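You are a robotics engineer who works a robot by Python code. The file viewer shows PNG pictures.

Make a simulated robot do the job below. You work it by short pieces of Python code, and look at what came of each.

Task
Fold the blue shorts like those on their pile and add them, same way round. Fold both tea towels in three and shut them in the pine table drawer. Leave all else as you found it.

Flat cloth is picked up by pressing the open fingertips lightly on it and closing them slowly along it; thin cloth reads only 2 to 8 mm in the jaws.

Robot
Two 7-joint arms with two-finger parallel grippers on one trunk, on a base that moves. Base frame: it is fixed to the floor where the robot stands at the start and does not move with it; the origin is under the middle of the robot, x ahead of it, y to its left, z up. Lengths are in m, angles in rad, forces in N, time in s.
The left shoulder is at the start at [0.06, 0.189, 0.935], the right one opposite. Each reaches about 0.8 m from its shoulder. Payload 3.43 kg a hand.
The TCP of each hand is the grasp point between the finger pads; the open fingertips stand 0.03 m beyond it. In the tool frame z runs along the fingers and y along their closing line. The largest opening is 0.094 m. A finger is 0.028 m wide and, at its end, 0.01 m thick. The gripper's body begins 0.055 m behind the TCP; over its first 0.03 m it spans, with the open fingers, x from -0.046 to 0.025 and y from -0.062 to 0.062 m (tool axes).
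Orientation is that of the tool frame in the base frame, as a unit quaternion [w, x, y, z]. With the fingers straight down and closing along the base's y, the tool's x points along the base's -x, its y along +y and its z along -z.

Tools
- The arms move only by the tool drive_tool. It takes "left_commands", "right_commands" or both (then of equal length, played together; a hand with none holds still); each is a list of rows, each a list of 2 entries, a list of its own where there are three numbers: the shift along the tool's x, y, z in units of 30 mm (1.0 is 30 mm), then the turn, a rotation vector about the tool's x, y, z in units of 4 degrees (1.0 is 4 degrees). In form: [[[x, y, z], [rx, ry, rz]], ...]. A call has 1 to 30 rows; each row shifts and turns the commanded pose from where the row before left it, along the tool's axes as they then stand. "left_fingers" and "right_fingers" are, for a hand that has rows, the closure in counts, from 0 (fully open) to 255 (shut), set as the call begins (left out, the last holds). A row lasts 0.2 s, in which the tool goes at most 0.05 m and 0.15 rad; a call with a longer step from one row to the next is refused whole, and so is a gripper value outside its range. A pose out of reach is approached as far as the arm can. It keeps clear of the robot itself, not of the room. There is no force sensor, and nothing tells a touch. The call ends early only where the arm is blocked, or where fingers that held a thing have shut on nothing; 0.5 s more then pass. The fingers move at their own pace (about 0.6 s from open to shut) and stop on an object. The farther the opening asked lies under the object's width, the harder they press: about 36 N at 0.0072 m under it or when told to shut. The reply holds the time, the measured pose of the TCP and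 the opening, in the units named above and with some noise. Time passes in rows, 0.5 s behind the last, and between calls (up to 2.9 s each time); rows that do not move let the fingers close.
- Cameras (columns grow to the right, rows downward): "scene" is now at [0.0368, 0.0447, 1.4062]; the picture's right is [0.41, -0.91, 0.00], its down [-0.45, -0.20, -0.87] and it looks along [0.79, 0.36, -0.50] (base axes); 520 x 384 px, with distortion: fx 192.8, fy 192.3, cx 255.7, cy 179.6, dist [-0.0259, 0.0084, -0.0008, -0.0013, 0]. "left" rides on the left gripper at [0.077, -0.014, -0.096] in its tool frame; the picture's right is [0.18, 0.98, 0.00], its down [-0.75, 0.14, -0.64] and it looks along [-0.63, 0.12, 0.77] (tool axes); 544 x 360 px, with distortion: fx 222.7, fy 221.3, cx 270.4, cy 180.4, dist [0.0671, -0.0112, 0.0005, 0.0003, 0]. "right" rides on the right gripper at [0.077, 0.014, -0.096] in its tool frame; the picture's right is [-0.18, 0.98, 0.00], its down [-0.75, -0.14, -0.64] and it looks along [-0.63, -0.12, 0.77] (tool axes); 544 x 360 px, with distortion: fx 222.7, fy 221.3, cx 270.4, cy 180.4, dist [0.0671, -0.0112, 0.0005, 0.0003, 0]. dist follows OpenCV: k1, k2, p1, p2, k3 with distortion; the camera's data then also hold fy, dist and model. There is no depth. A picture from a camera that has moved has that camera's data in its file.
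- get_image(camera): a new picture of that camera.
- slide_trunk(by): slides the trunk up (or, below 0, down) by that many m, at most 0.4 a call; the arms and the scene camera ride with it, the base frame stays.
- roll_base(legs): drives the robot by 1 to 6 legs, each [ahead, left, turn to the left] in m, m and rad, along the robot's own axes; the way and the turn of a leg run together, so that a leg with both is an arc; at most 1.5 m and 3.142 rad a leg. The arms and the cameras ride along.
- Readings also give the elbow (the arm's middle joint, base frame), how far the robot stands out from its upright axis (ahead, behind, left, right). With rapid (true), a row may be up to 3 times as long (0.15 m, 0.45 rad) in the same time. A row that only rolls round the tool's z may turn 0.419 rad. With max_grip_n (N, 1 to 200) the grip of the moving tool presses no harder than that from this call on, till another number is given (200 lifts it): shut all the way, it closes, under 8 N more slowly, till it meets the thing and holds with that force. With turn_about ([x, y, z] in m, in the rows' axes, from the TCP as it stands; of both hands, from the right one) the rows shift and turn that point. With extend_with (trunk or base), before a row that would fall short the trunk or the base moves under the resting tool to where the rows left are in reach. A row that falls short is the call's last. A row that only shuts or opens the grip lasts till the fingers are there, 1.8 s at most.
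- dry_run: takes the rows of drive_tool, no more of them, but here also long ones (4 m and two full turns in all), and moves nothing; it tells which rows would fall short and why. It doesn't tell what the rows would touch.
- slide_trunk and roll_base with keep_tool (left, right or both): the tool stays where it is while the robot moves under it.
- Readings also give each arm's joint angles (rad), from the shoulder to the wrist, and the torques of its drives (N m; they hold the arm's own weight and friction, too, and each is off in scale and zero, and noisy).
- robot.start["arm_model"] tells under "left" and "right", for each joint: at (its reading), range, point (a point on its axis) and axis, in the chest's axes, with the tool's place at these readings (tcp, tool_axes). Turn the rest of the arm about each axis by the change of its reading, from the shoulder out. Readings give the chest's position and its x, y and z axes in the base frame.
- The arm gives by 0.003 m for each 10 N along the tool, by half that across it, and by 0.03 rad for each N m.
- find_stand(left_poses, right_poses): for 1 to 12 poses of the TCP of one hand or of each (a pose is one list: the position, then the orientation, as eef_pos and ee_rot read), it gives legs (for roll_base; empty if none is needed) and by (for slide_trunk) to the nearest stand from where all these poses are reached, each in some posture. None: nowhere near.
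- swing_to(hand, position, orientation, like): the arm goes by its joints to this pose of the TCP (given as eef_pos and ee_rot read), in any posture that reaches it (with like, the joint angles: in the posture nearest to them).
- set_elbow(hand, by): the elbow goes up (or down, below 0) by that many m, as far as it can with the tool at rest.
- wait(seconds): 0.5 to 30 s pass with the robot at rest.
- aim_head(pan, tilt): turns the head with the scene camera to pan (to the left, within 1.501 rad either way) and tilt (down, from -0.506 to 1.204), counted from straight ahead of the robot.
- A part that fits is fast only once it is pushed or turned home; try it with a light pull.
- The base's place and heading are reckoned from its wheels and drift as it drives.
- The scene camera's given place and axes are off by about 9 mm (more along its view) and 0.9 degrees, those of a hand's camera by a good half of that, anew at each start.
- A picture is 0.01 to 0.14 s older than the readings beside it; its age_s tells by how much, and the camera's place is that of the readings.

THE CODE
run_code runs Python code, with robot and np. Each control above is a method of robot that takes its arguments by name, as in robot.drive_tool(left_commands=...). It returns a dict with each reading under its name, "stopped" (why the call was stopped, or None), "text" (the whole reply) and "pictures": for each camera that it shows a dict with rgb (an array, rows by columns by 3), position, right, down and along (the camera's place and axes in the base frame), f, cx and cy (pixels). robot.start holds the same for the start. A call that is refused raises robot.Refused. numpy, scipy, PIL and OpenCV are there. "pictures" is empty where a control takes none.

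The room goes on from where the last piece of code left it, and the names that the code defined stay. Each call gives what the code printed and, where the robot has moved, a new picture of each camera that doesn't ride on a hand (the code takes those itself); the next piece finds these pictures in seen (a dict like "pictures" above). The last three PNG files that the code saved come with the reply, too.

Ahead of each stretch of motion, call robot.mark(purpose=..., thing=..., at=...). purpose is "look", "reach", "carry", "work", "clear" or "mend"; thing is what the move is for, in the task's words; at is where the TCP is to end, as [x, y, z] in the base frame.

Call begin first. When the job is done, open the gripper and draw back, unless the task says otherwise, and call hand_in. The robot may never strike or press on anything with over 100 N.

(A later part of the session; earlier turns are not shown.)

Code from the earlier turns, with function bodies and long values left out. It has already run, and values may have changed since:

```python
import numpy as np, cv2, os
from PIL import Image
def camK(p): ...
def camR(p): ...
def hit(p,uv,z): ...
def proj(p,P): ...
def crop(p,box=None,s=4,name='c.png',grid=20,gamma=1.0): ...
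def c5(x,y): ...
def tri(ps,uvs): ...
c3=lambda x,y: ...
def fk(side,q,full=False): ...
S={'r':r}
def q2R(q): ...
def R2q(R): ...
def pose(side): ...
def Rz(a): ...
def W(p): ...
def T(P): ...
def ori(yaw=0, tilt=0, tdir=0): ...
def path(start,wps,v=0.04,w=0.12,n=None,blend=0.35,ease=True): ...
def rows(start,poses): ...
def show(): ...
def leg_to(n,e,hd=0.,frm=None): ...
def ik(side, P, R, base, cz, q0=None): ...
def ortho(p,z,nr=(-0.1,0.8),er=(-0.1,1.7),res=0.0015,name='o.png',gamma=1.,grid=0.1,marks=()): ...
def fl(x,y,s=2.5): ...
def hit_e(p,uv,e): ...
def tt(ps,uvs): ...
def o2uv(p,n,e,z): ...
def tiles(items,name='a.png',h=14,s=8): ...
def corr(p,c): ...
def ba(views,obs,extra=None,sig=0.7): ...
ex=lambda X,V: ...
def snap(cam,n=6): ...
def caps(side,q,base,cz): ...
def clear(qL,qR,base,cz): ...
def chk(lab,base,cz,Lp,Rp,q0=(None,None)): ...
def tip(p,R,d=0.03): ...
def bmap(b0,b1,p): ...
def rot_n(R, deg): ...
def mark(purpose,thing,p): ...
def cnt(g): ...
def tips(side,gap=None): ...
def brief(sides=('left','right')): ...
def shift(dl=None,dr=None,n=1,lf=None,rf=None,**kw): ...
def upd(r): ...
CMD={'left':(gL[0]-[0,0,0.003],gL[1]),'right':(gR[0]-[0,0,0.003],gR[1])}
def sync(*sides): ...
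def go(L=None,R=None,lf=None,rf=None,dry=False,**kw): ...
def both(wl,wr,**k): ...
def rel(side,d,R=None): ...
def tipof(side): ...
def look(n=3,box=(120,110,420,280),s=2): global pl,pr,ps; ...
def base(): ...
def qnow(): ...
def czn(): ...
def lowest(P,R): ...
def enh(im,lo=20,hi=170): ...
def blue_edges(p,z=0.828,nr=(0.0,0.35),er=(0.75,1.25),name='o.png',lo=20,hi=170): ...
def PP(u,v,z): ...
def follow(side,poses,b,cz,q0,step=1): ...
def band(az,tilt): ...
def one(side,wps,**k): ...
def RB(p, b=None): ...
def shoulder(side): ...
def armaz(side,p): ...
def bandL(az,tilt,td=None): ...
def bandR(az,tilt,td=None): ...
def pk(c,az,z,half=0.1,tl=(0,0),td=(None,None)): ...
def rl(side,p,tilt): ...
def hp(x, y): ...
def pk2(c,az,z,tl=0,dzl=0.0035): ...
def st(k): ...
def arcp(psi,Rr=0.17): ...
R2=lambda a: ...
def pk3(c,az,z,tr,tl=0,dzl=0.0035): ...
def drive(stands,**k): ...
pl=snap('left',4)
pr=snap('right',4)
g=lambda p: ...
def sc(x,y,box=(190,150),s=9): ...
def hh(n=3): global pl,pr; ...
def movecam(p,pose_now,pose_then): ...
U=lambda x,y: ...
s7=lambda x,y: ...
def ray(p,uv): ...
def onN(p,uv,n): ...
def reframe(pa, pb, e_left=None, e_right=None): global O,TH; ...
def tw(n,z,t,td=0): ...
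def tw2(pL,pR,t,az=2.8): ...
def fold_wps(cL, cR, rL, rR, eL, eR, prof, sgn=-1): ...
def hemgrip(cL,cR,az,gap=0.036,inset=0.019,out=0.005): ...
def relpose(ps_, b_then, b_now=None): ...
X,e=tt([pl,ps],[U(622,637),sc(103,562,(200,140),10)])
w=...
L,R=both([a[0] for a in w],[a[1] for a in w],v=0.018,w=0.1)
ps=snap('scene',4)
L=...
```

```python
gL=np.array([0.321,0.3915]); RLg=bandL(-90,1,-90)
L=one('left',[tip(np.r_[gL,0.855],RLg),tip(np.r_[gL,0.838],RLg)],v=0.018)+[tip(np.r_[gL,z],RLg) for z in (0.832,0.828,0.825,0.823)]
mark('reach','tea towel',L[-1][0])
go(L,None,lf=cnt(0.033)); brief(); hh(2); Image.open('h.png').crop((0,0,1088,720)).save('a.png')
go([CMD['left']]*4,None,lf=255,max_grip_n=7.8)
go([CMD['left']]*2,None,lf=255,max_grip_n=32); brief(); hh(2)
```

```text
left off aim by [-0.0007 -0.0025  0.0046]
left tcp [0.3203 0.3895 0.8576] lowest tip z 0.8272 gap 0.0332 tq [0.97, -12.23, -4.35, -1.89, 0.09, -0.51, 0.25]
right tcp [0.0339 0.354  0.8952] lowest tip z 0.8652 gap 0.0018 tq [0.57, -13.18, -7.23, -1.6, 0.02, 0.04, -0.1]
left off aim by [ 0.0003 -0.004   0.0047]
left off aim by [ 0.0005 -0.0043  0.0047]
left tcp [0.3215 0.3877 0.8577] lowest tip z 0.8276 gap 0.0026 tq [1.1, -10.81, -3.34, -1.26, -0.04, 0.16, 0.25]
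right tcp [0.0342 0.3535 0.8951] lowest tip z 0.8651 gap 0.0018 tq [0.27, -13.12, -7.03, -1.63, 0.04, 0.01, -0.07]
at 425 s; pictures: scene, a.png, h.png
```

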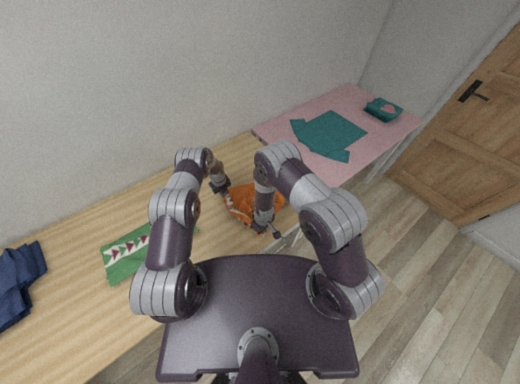

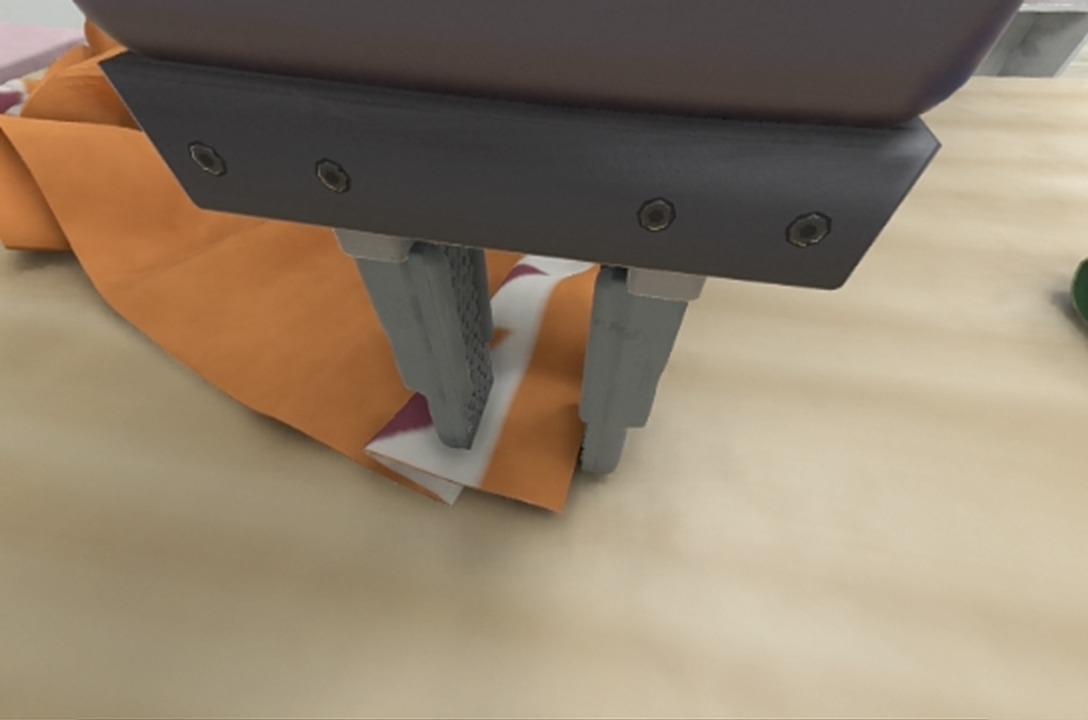

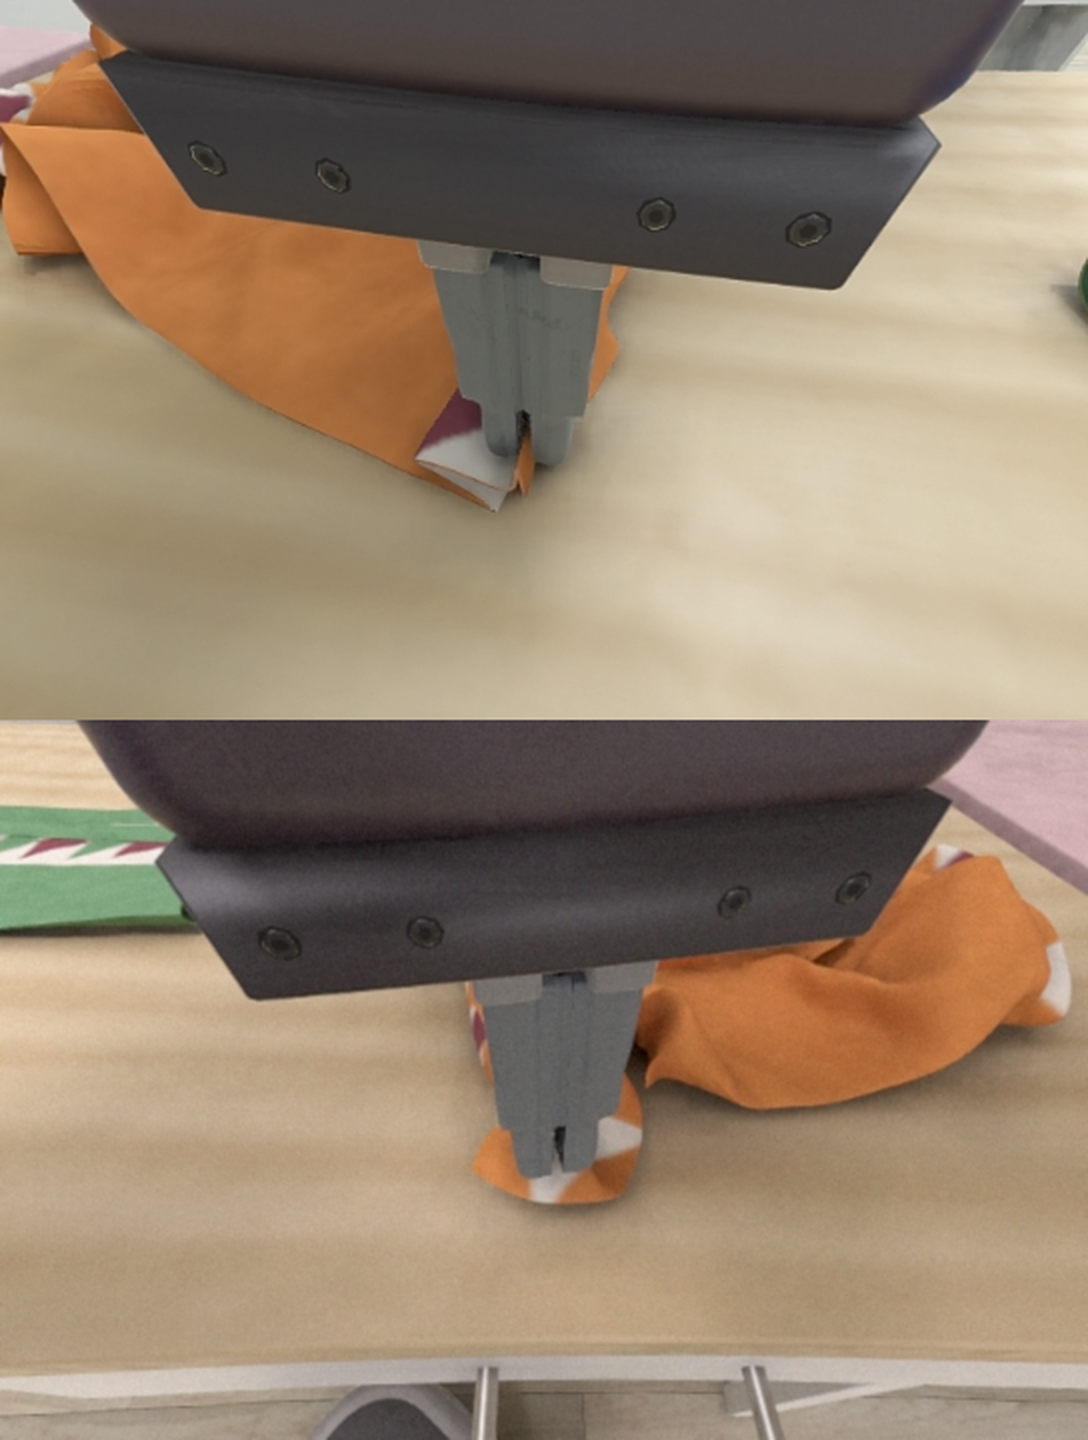

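```python
b0=base(); h=b0[2]
eL=tip(RB([0.46,0.075,1.085],b0),bandL(h,0)); eR=tip(RB([0.46,-0.21,1.081],b0),bandR(h,0))
cs=(tipof('left')+tipof('right'))/2; ce=(T(eL[0])+T(eR[0]))/2; d=tipof('left')-tipof('right'); a0=np.degrees(np.arctan2(d[1],d[0]))-90
wl=[];wr=[]
for f,z in ((0.03,0.865),(0.3,0.95),(0.65,1.03)):
    c=cs[:2]+(ce[:2]-cs[:2])*f; az=a0+(h-a0)*f; l=np.array([-np.sin(np.radians(az)),np.cos(np.radians(az))])*0.1425
    wl.append(tip(np.r_[c+l,z+0.003],bandL(-90+(h+90)*f,0))); wr.append(tip(np.r_[c-l,max(z,0.875)],bandR(-80+(h+80)*f,0)))
L,R=both(wl+[eL],wr+[eR],v=0.03,w=0.1)
assert go(L,R,dry=True)
mark('carry','tea towel',eR[0])
go(L,R); brief()
if S['r']['left_finger_gap']>0.001 and S['r']['right_finger_gap']>0.001:
    mark('carry','tea towel',W([-0.19,0.21,1.11]))
    drive([(-0.47,0.55,-16),(-0.65,0.42,0)]); brief()
hh(2); ps=snap('scene',4); crop(ps,(190,130,350,270),8,'a.png',gamma=0.85)
```

```text
left off aim by [-0.0022 -0.0031 -0.0001]
left tcp [0.2033 0.3594 1.1149] lowest tip z 1.0848 gap 0.0024 tq [1.25, -12.46, -7.72, -4.34, 0.12, -0.24, 0.25]
right tcp [0.0427 0.1252 1.1105] lowest tip z 1.0805 gap 0.0018 tq [0.25, -12.99, -9.27, -4.74, 0.03, -0.02, -0.17]
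[[-0.23, -0.12, 0.32], [-0.16, -0.15, 0.28]] [-0.657  0.422 -0.161]
left tcp [-0.1965  0.4963  1.1149] lowest tip z 1.0848 gap 0.0024 tq [1.29, -12.68, -7.87, -4.41, 0.17, -0.1, 0.26]
right tcp [-0.1947  0.2125  1.1104] lowest tip z 1.0804 gap 0.0018 tq [-0.52, -13.08, -9.16, -4.77, -0.06, -0.02, -0.07]
at 433 s; pictures: scene, h.png, a.png
```

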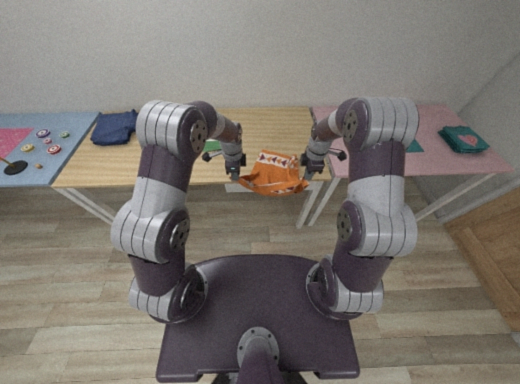

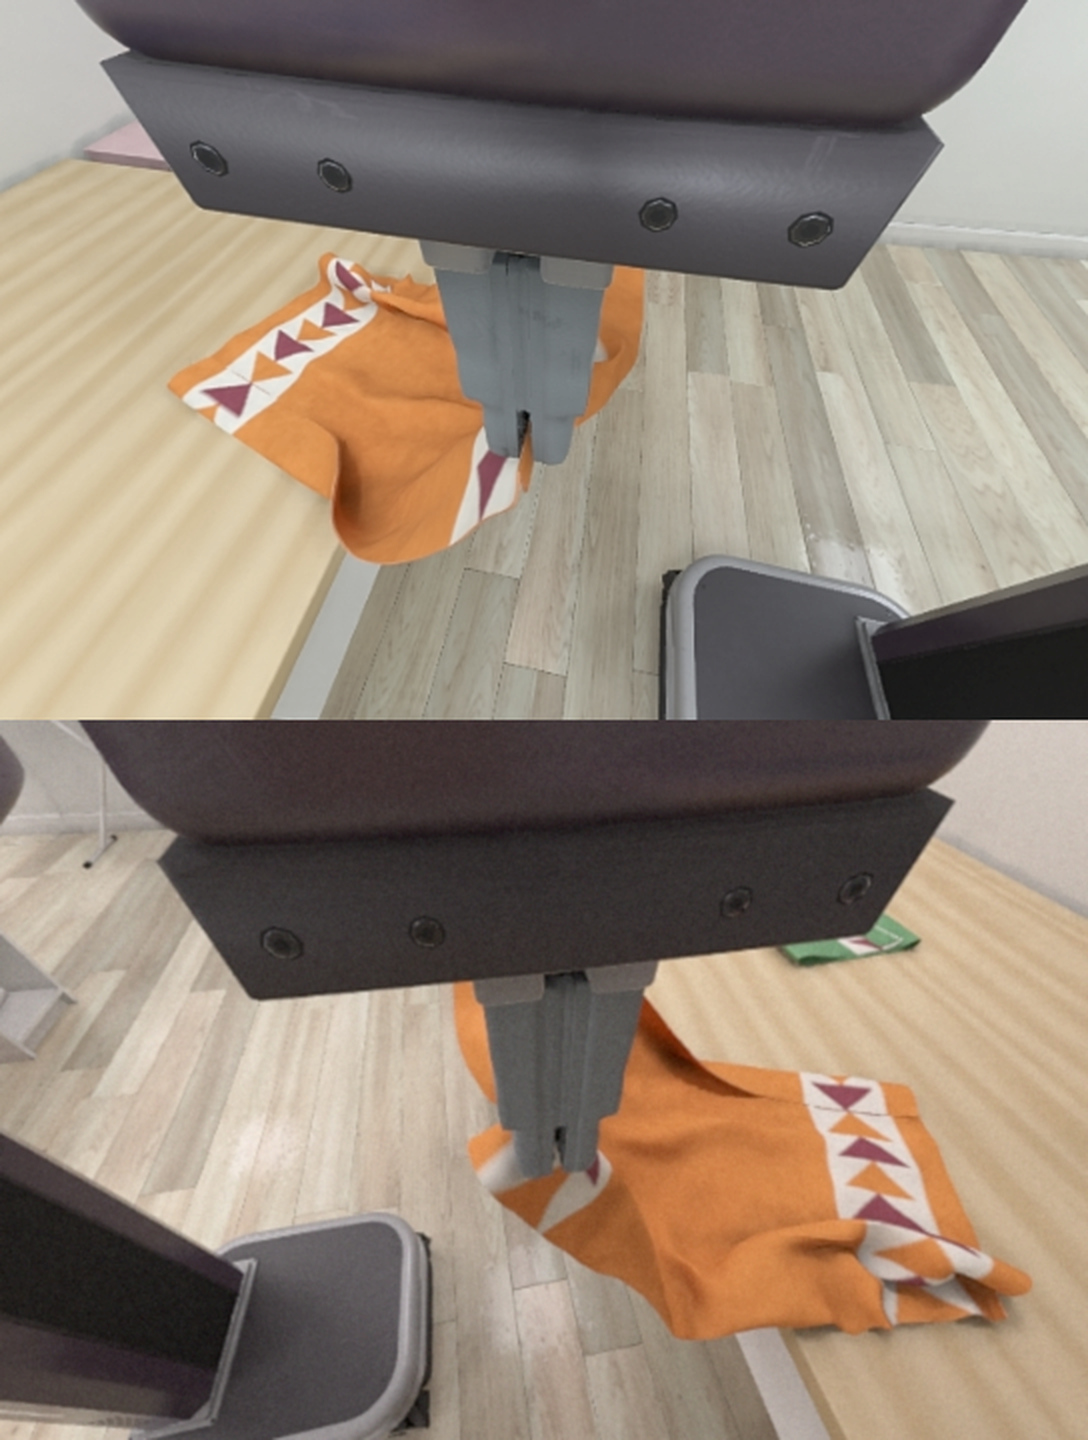

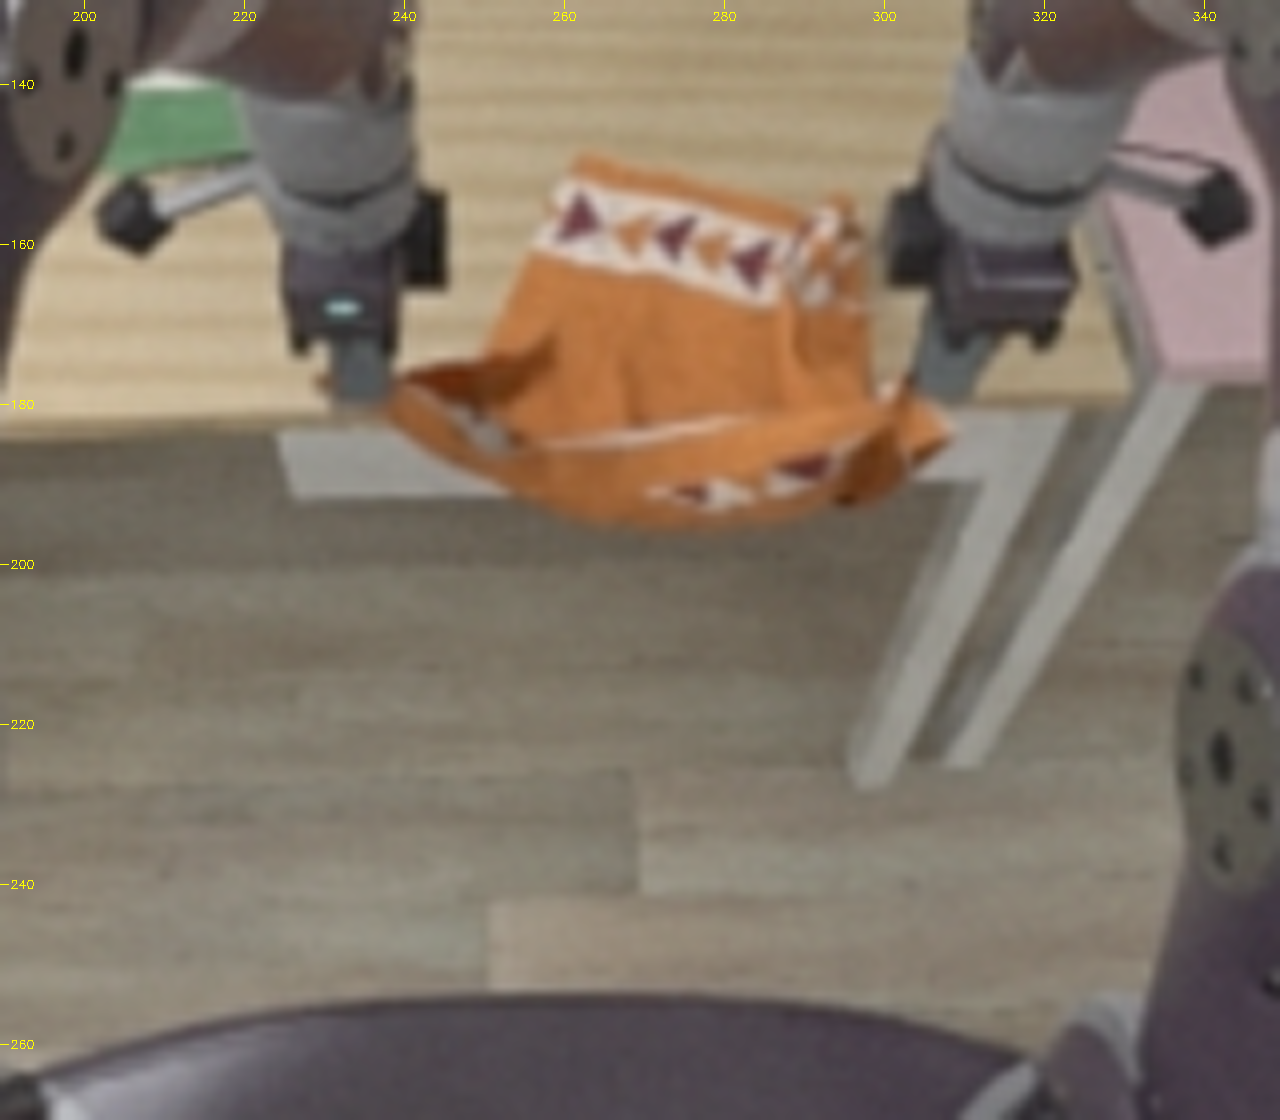

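```python
w=[(tip([-0.275,0.505,1.04],bandL(0,0)),tip([-0.275,0.21,1.0365],bandR(0,0))),(tip([-0.285,0.508,0.975],bandL(0,0)),tip([-0.285,0.205,0.9715],bandR(0,0)))]
L,R=both([a[0] for a in w],[a[1] for a in w],v=0.025,w=0.1)
assert go(L,R,dry=True)
mark('work','tea towel',R[-1][0])
go(L,R); brief(); hh(2); ps=snap('scene',3); crop(ps,(190,150,350,280),8,'a.png',gamma=0.85)
```

```text
left tcp [-0.2855  0.5086  1.0055] lowest tip z 0.9755 gap 0.0024 tq [0.98, -11.45, -6.28, -2.18, 0.01, -0.17, 0.34]
right tcp [-0.2857  0.2054  1.002 ] lowest tip z 0.9720 gap 0.0018 tq [-0.04, -12.15, -7.6, -2.24, -0.09, -0.11, -0.07]
at 441 s; pictures: scene, h.png, a.png
```

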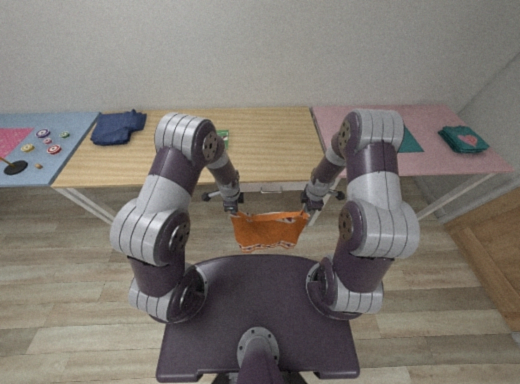

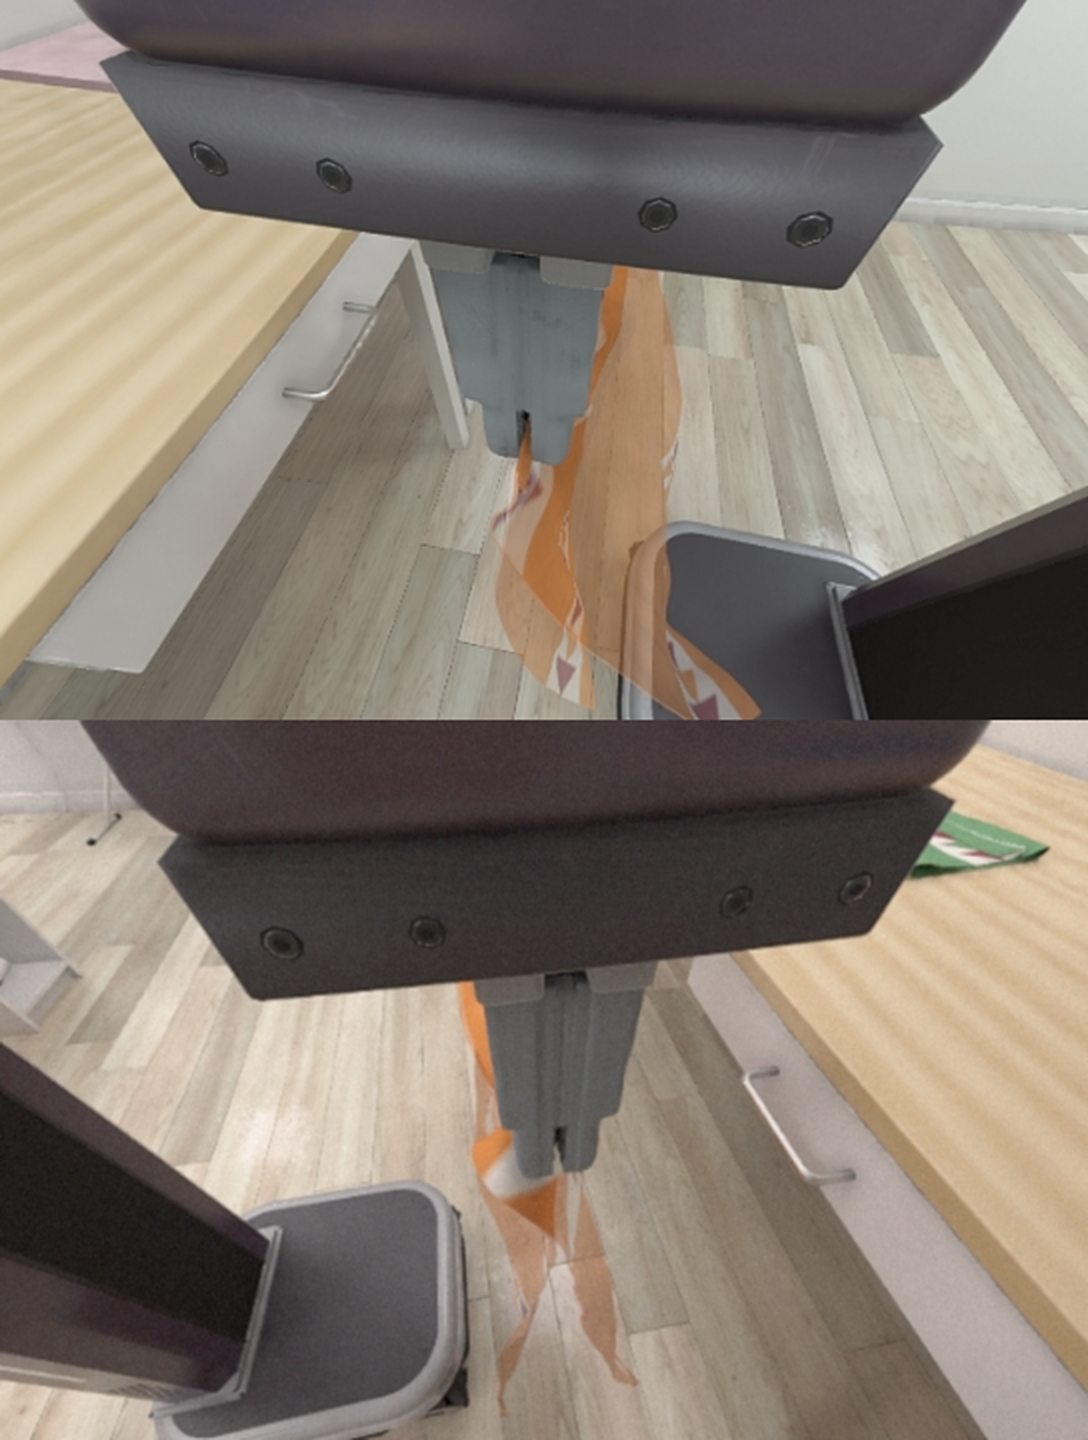

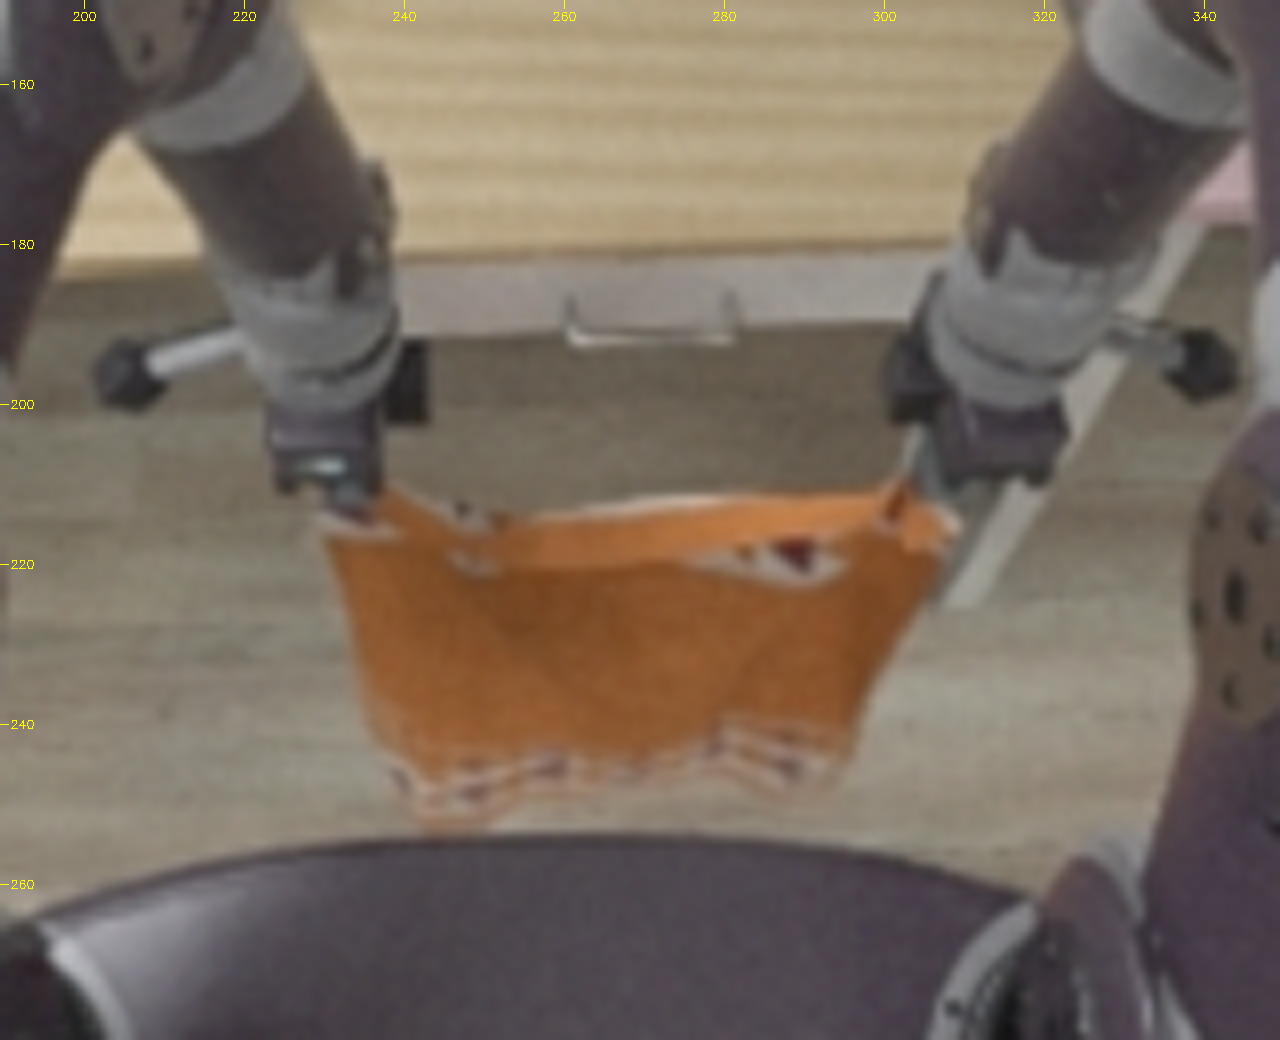

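```python
s8=lambda x,y:sc(x,y,(190,150),8)
HD={}
for nm,uvs in (('Lfoot',(U(285,392),U(777,1071),s8(570,298))),('Rfoot',(U(345,305),U(853,1174),s8(728,292))),('Lbend',(U(323,396),U(747,1079),s8(573,340))),('Rbend',(U(374,308),U(814,1179),s8(733,338)))):
    HD[nm]=tt([pl,pr,ps],uvs); print(nm,HD[nm], tt([pl,pr],uvs[:2])[0])
print('front BL',onN(pl,U(140,671),HD['Lfoot'][0][0]).round(3),'front left edge top seen',onN(pl,U(27,661),HD['Lfoot'][0][0]).round(3),'bottom',onN(pr,U(985,1438),HD['Rfoot'][0][0]).round(3))
for xy in ((0,640),(350,235)): print('edge L',T(hit(pl,U(*xy),0.825)[0]).round(3))
for xy in ((750,950),(1088,1270)): print('edge R',T(hit(pr,U(*xy),0.821)[0]).round(3))
hh(1); ps=snap('scene',2); crop(ps,(190,150,350,280),8,'a.png',gamma=0.85)
ortho(ps,0.821,(-0.2,0.75),(-0.2,1.7),0.0015,'o.png',0.8,0.1);
```

```text
Lfoot (array([-0.0213,  0.3823,  0.7589]), array([1.57, 1.34, 0.77])) [-0.0212  0.3795  0.7595]
Rfoot (array([-0.0222,  0.266 ,  0.764 ]), array([1.28, 2.59, 0.95])) [-0.0218  0.2626  0.7642]
Lbend (array([-0.0547,  0.3797,  0.7563]), array([2.08, 2.16, 1.08])) [-0.0541  0.3759  0.7572]
Rbend (array([-0.0578,  0.266 ,  0.7649]), array([1.42, 3.32, 1.21])) [-0.0555  0.2626  0.7657]
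front BL [-0.021  0.585  0.709] front left edge top seen [-0.021  0.59   0.795] bottom [-0.022  0.1    0.724]
edge L [-0.029  0.583  0.825]
edge L [-0.029  0.22   0.825]
edge R [-0.016  0.497  0.821]
edge R [0.022 0.165 0.821]
at 443 s; pictures: h.png, a.png, o.png
```

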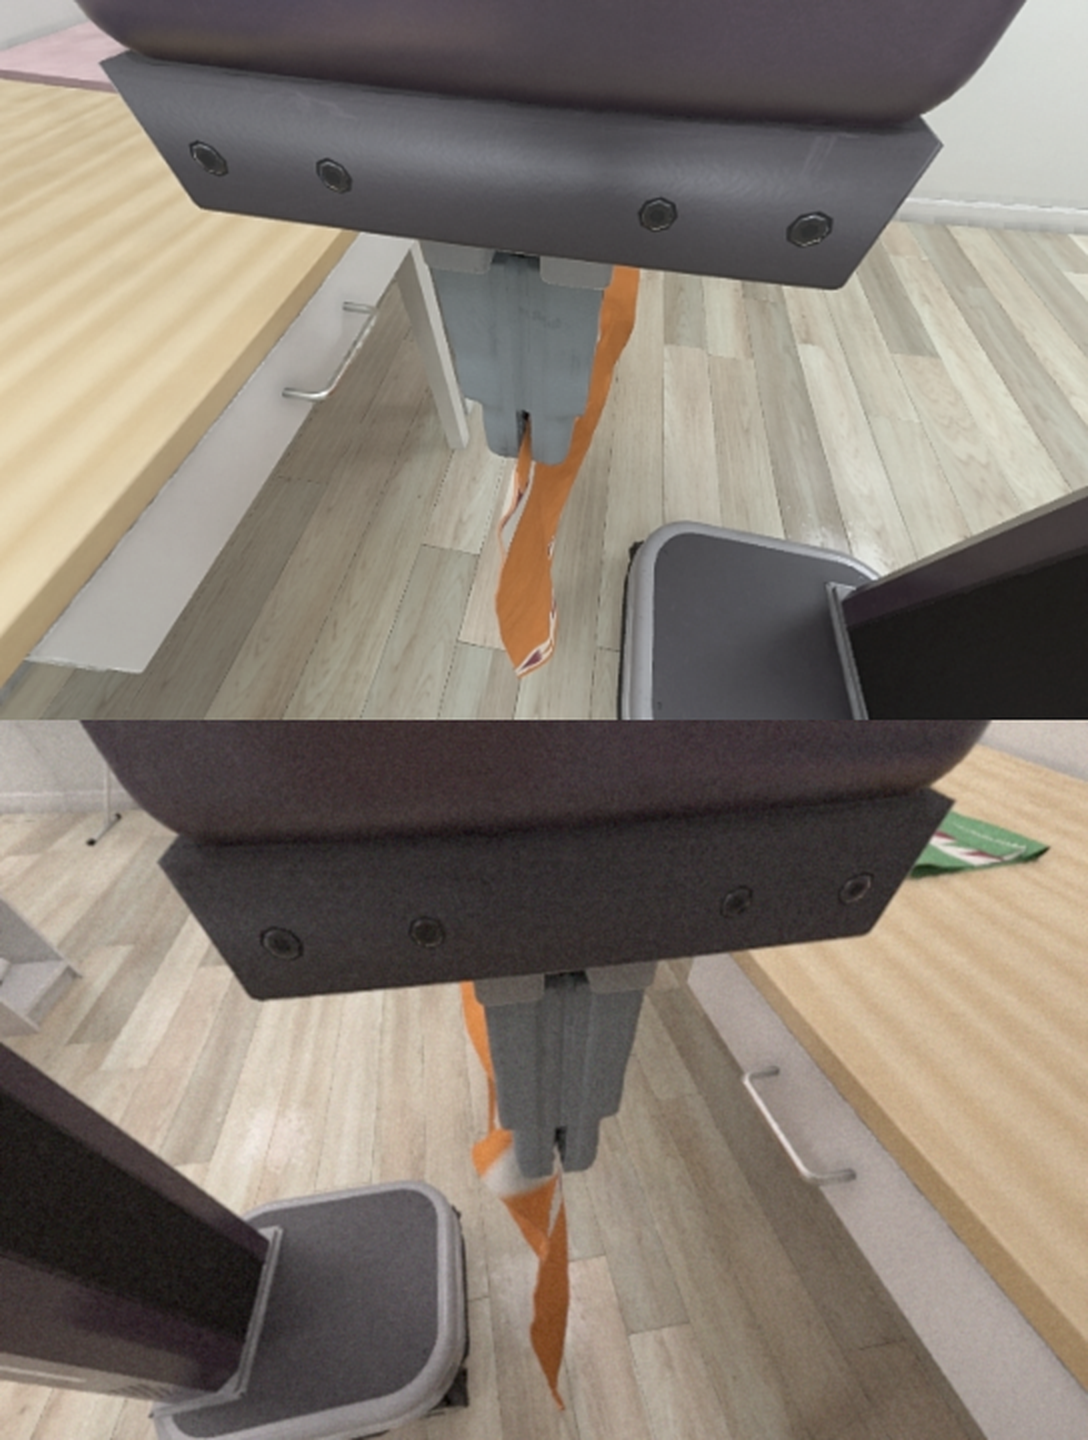

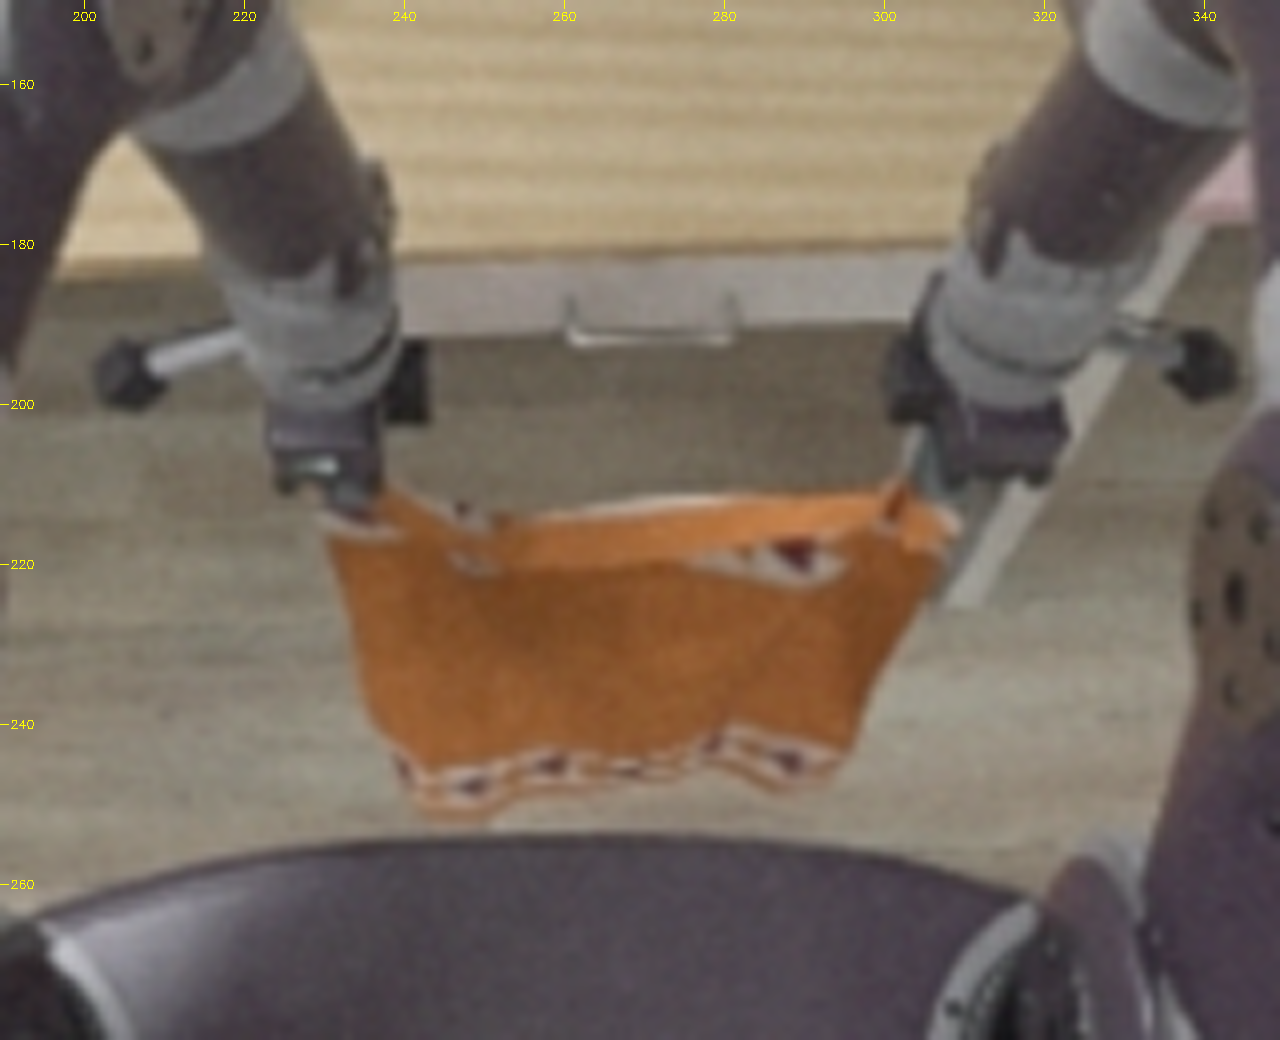

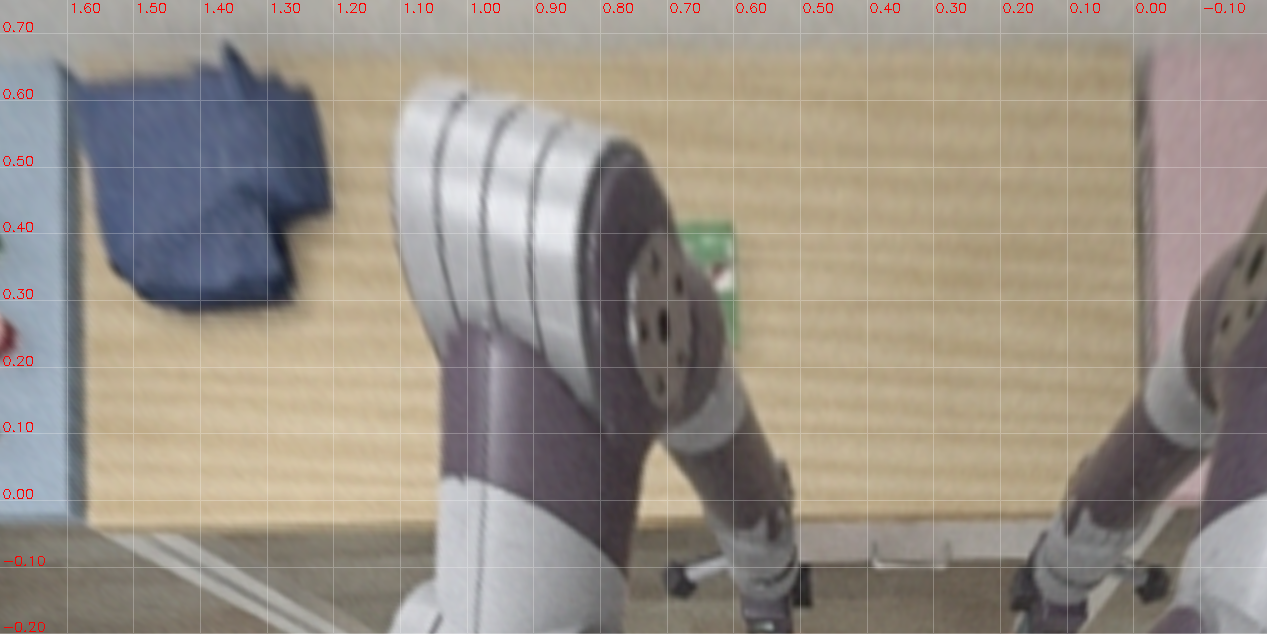

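```python
w=[(tip([-0.16,0.52,0.93],bandL(0,0)),tip([-0.16,0.183,0.9265],bandR(0,0)))]
L,R=both([a[0] for a in w],[a[1] for a in w],v=0.018,w=0.1)
assert go(L,R,dry=True)
go(L,R); brief(); hh(1); ps=snap('scene',3); crop(ps,(190,150,350,280),8,'a.png',gamma=0.85)
```

```text
left tcp [-0.1596  0.5201  0.96  ] lowest tip z 0.9300 gap 0.0024 tq [2.64, -15.64, -7.12, -2.66, -0.49, -0.08, 0.3]
right tcp [-0.1597  0.1839  0.9563] lowest tip z 0.9262 gap 0.0018 tq [2.1, -17.44, -9.2, -3.6, -0.47, -0.27, -0.1]
at 449 s; pictures: scene, h.png, a.png
```

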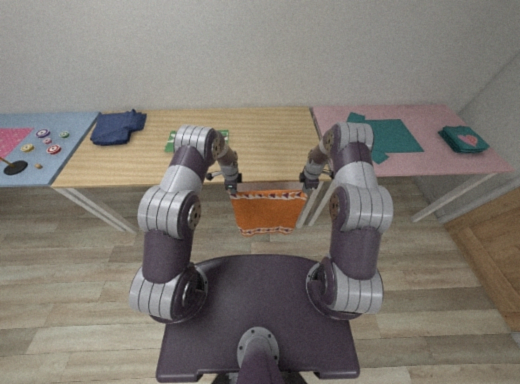

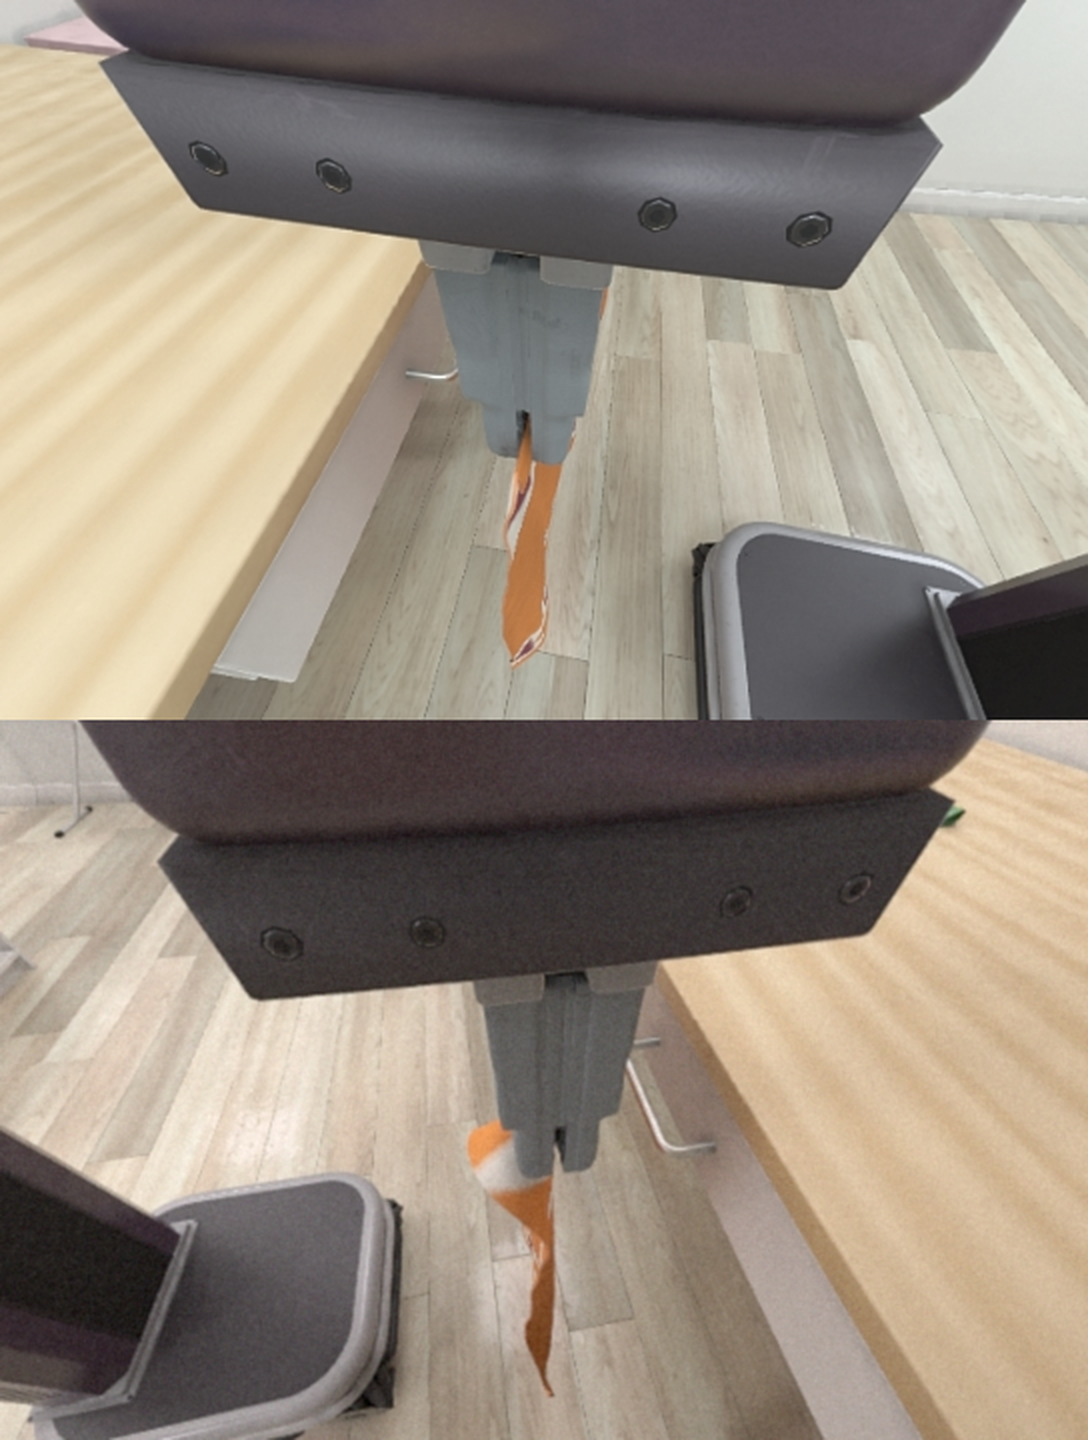

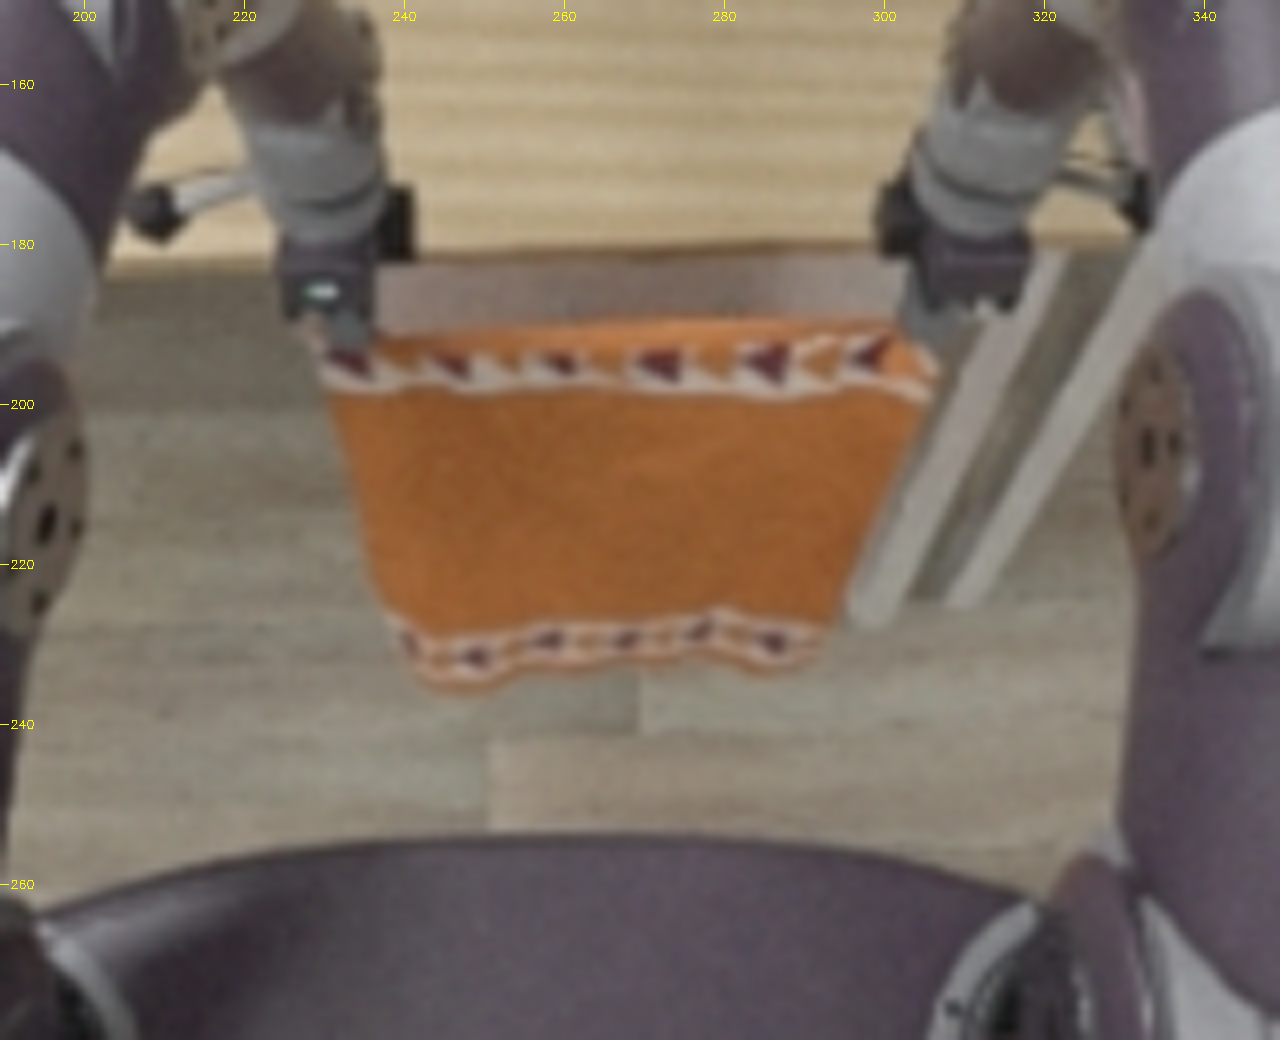

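```python
L,R=both([tip([-0.115,0.521,0.885],bandL(0,5,0))],[tip([-0.115,0.181,0.8815],bandR(0,5,0))],v=0.025,w=0.1)
assert go(L,R,dry=True)
mark('work','tea towel',W([0.33,0.181,0.91]))
go(L,R); b0=base()
drive([(-0.212,b0[1],b0[2])]); brief()
eLt,eRt=tipof('left')[1],tipof('right')[1]
hh(2); ps=snap('scene',4); ortho(ps,0.822,(-0.1,0.7),(-0.05,0.85),0.001,'o.png',0.8,0.05);
```

```text
[[0.44, 0.0, 0.0]] [-0.205  0.418  0.125]
left tcp [0.3373 0.5229 0.9147] lowest tip z 0.8846 gap 0.0024 tq [3.01, -16.34, -7.1, -2.64, -0.51, -0.15, 0.34]
right tcp [0.3381 0.1841 0.9107] lowest tip z 0.8807 gap 0.002 tq [2.66, -18.44, -9.49, -3.79, -0.41, -0.43, -0.11]
at 456 s; pictures: scene, h.png, o.png
```

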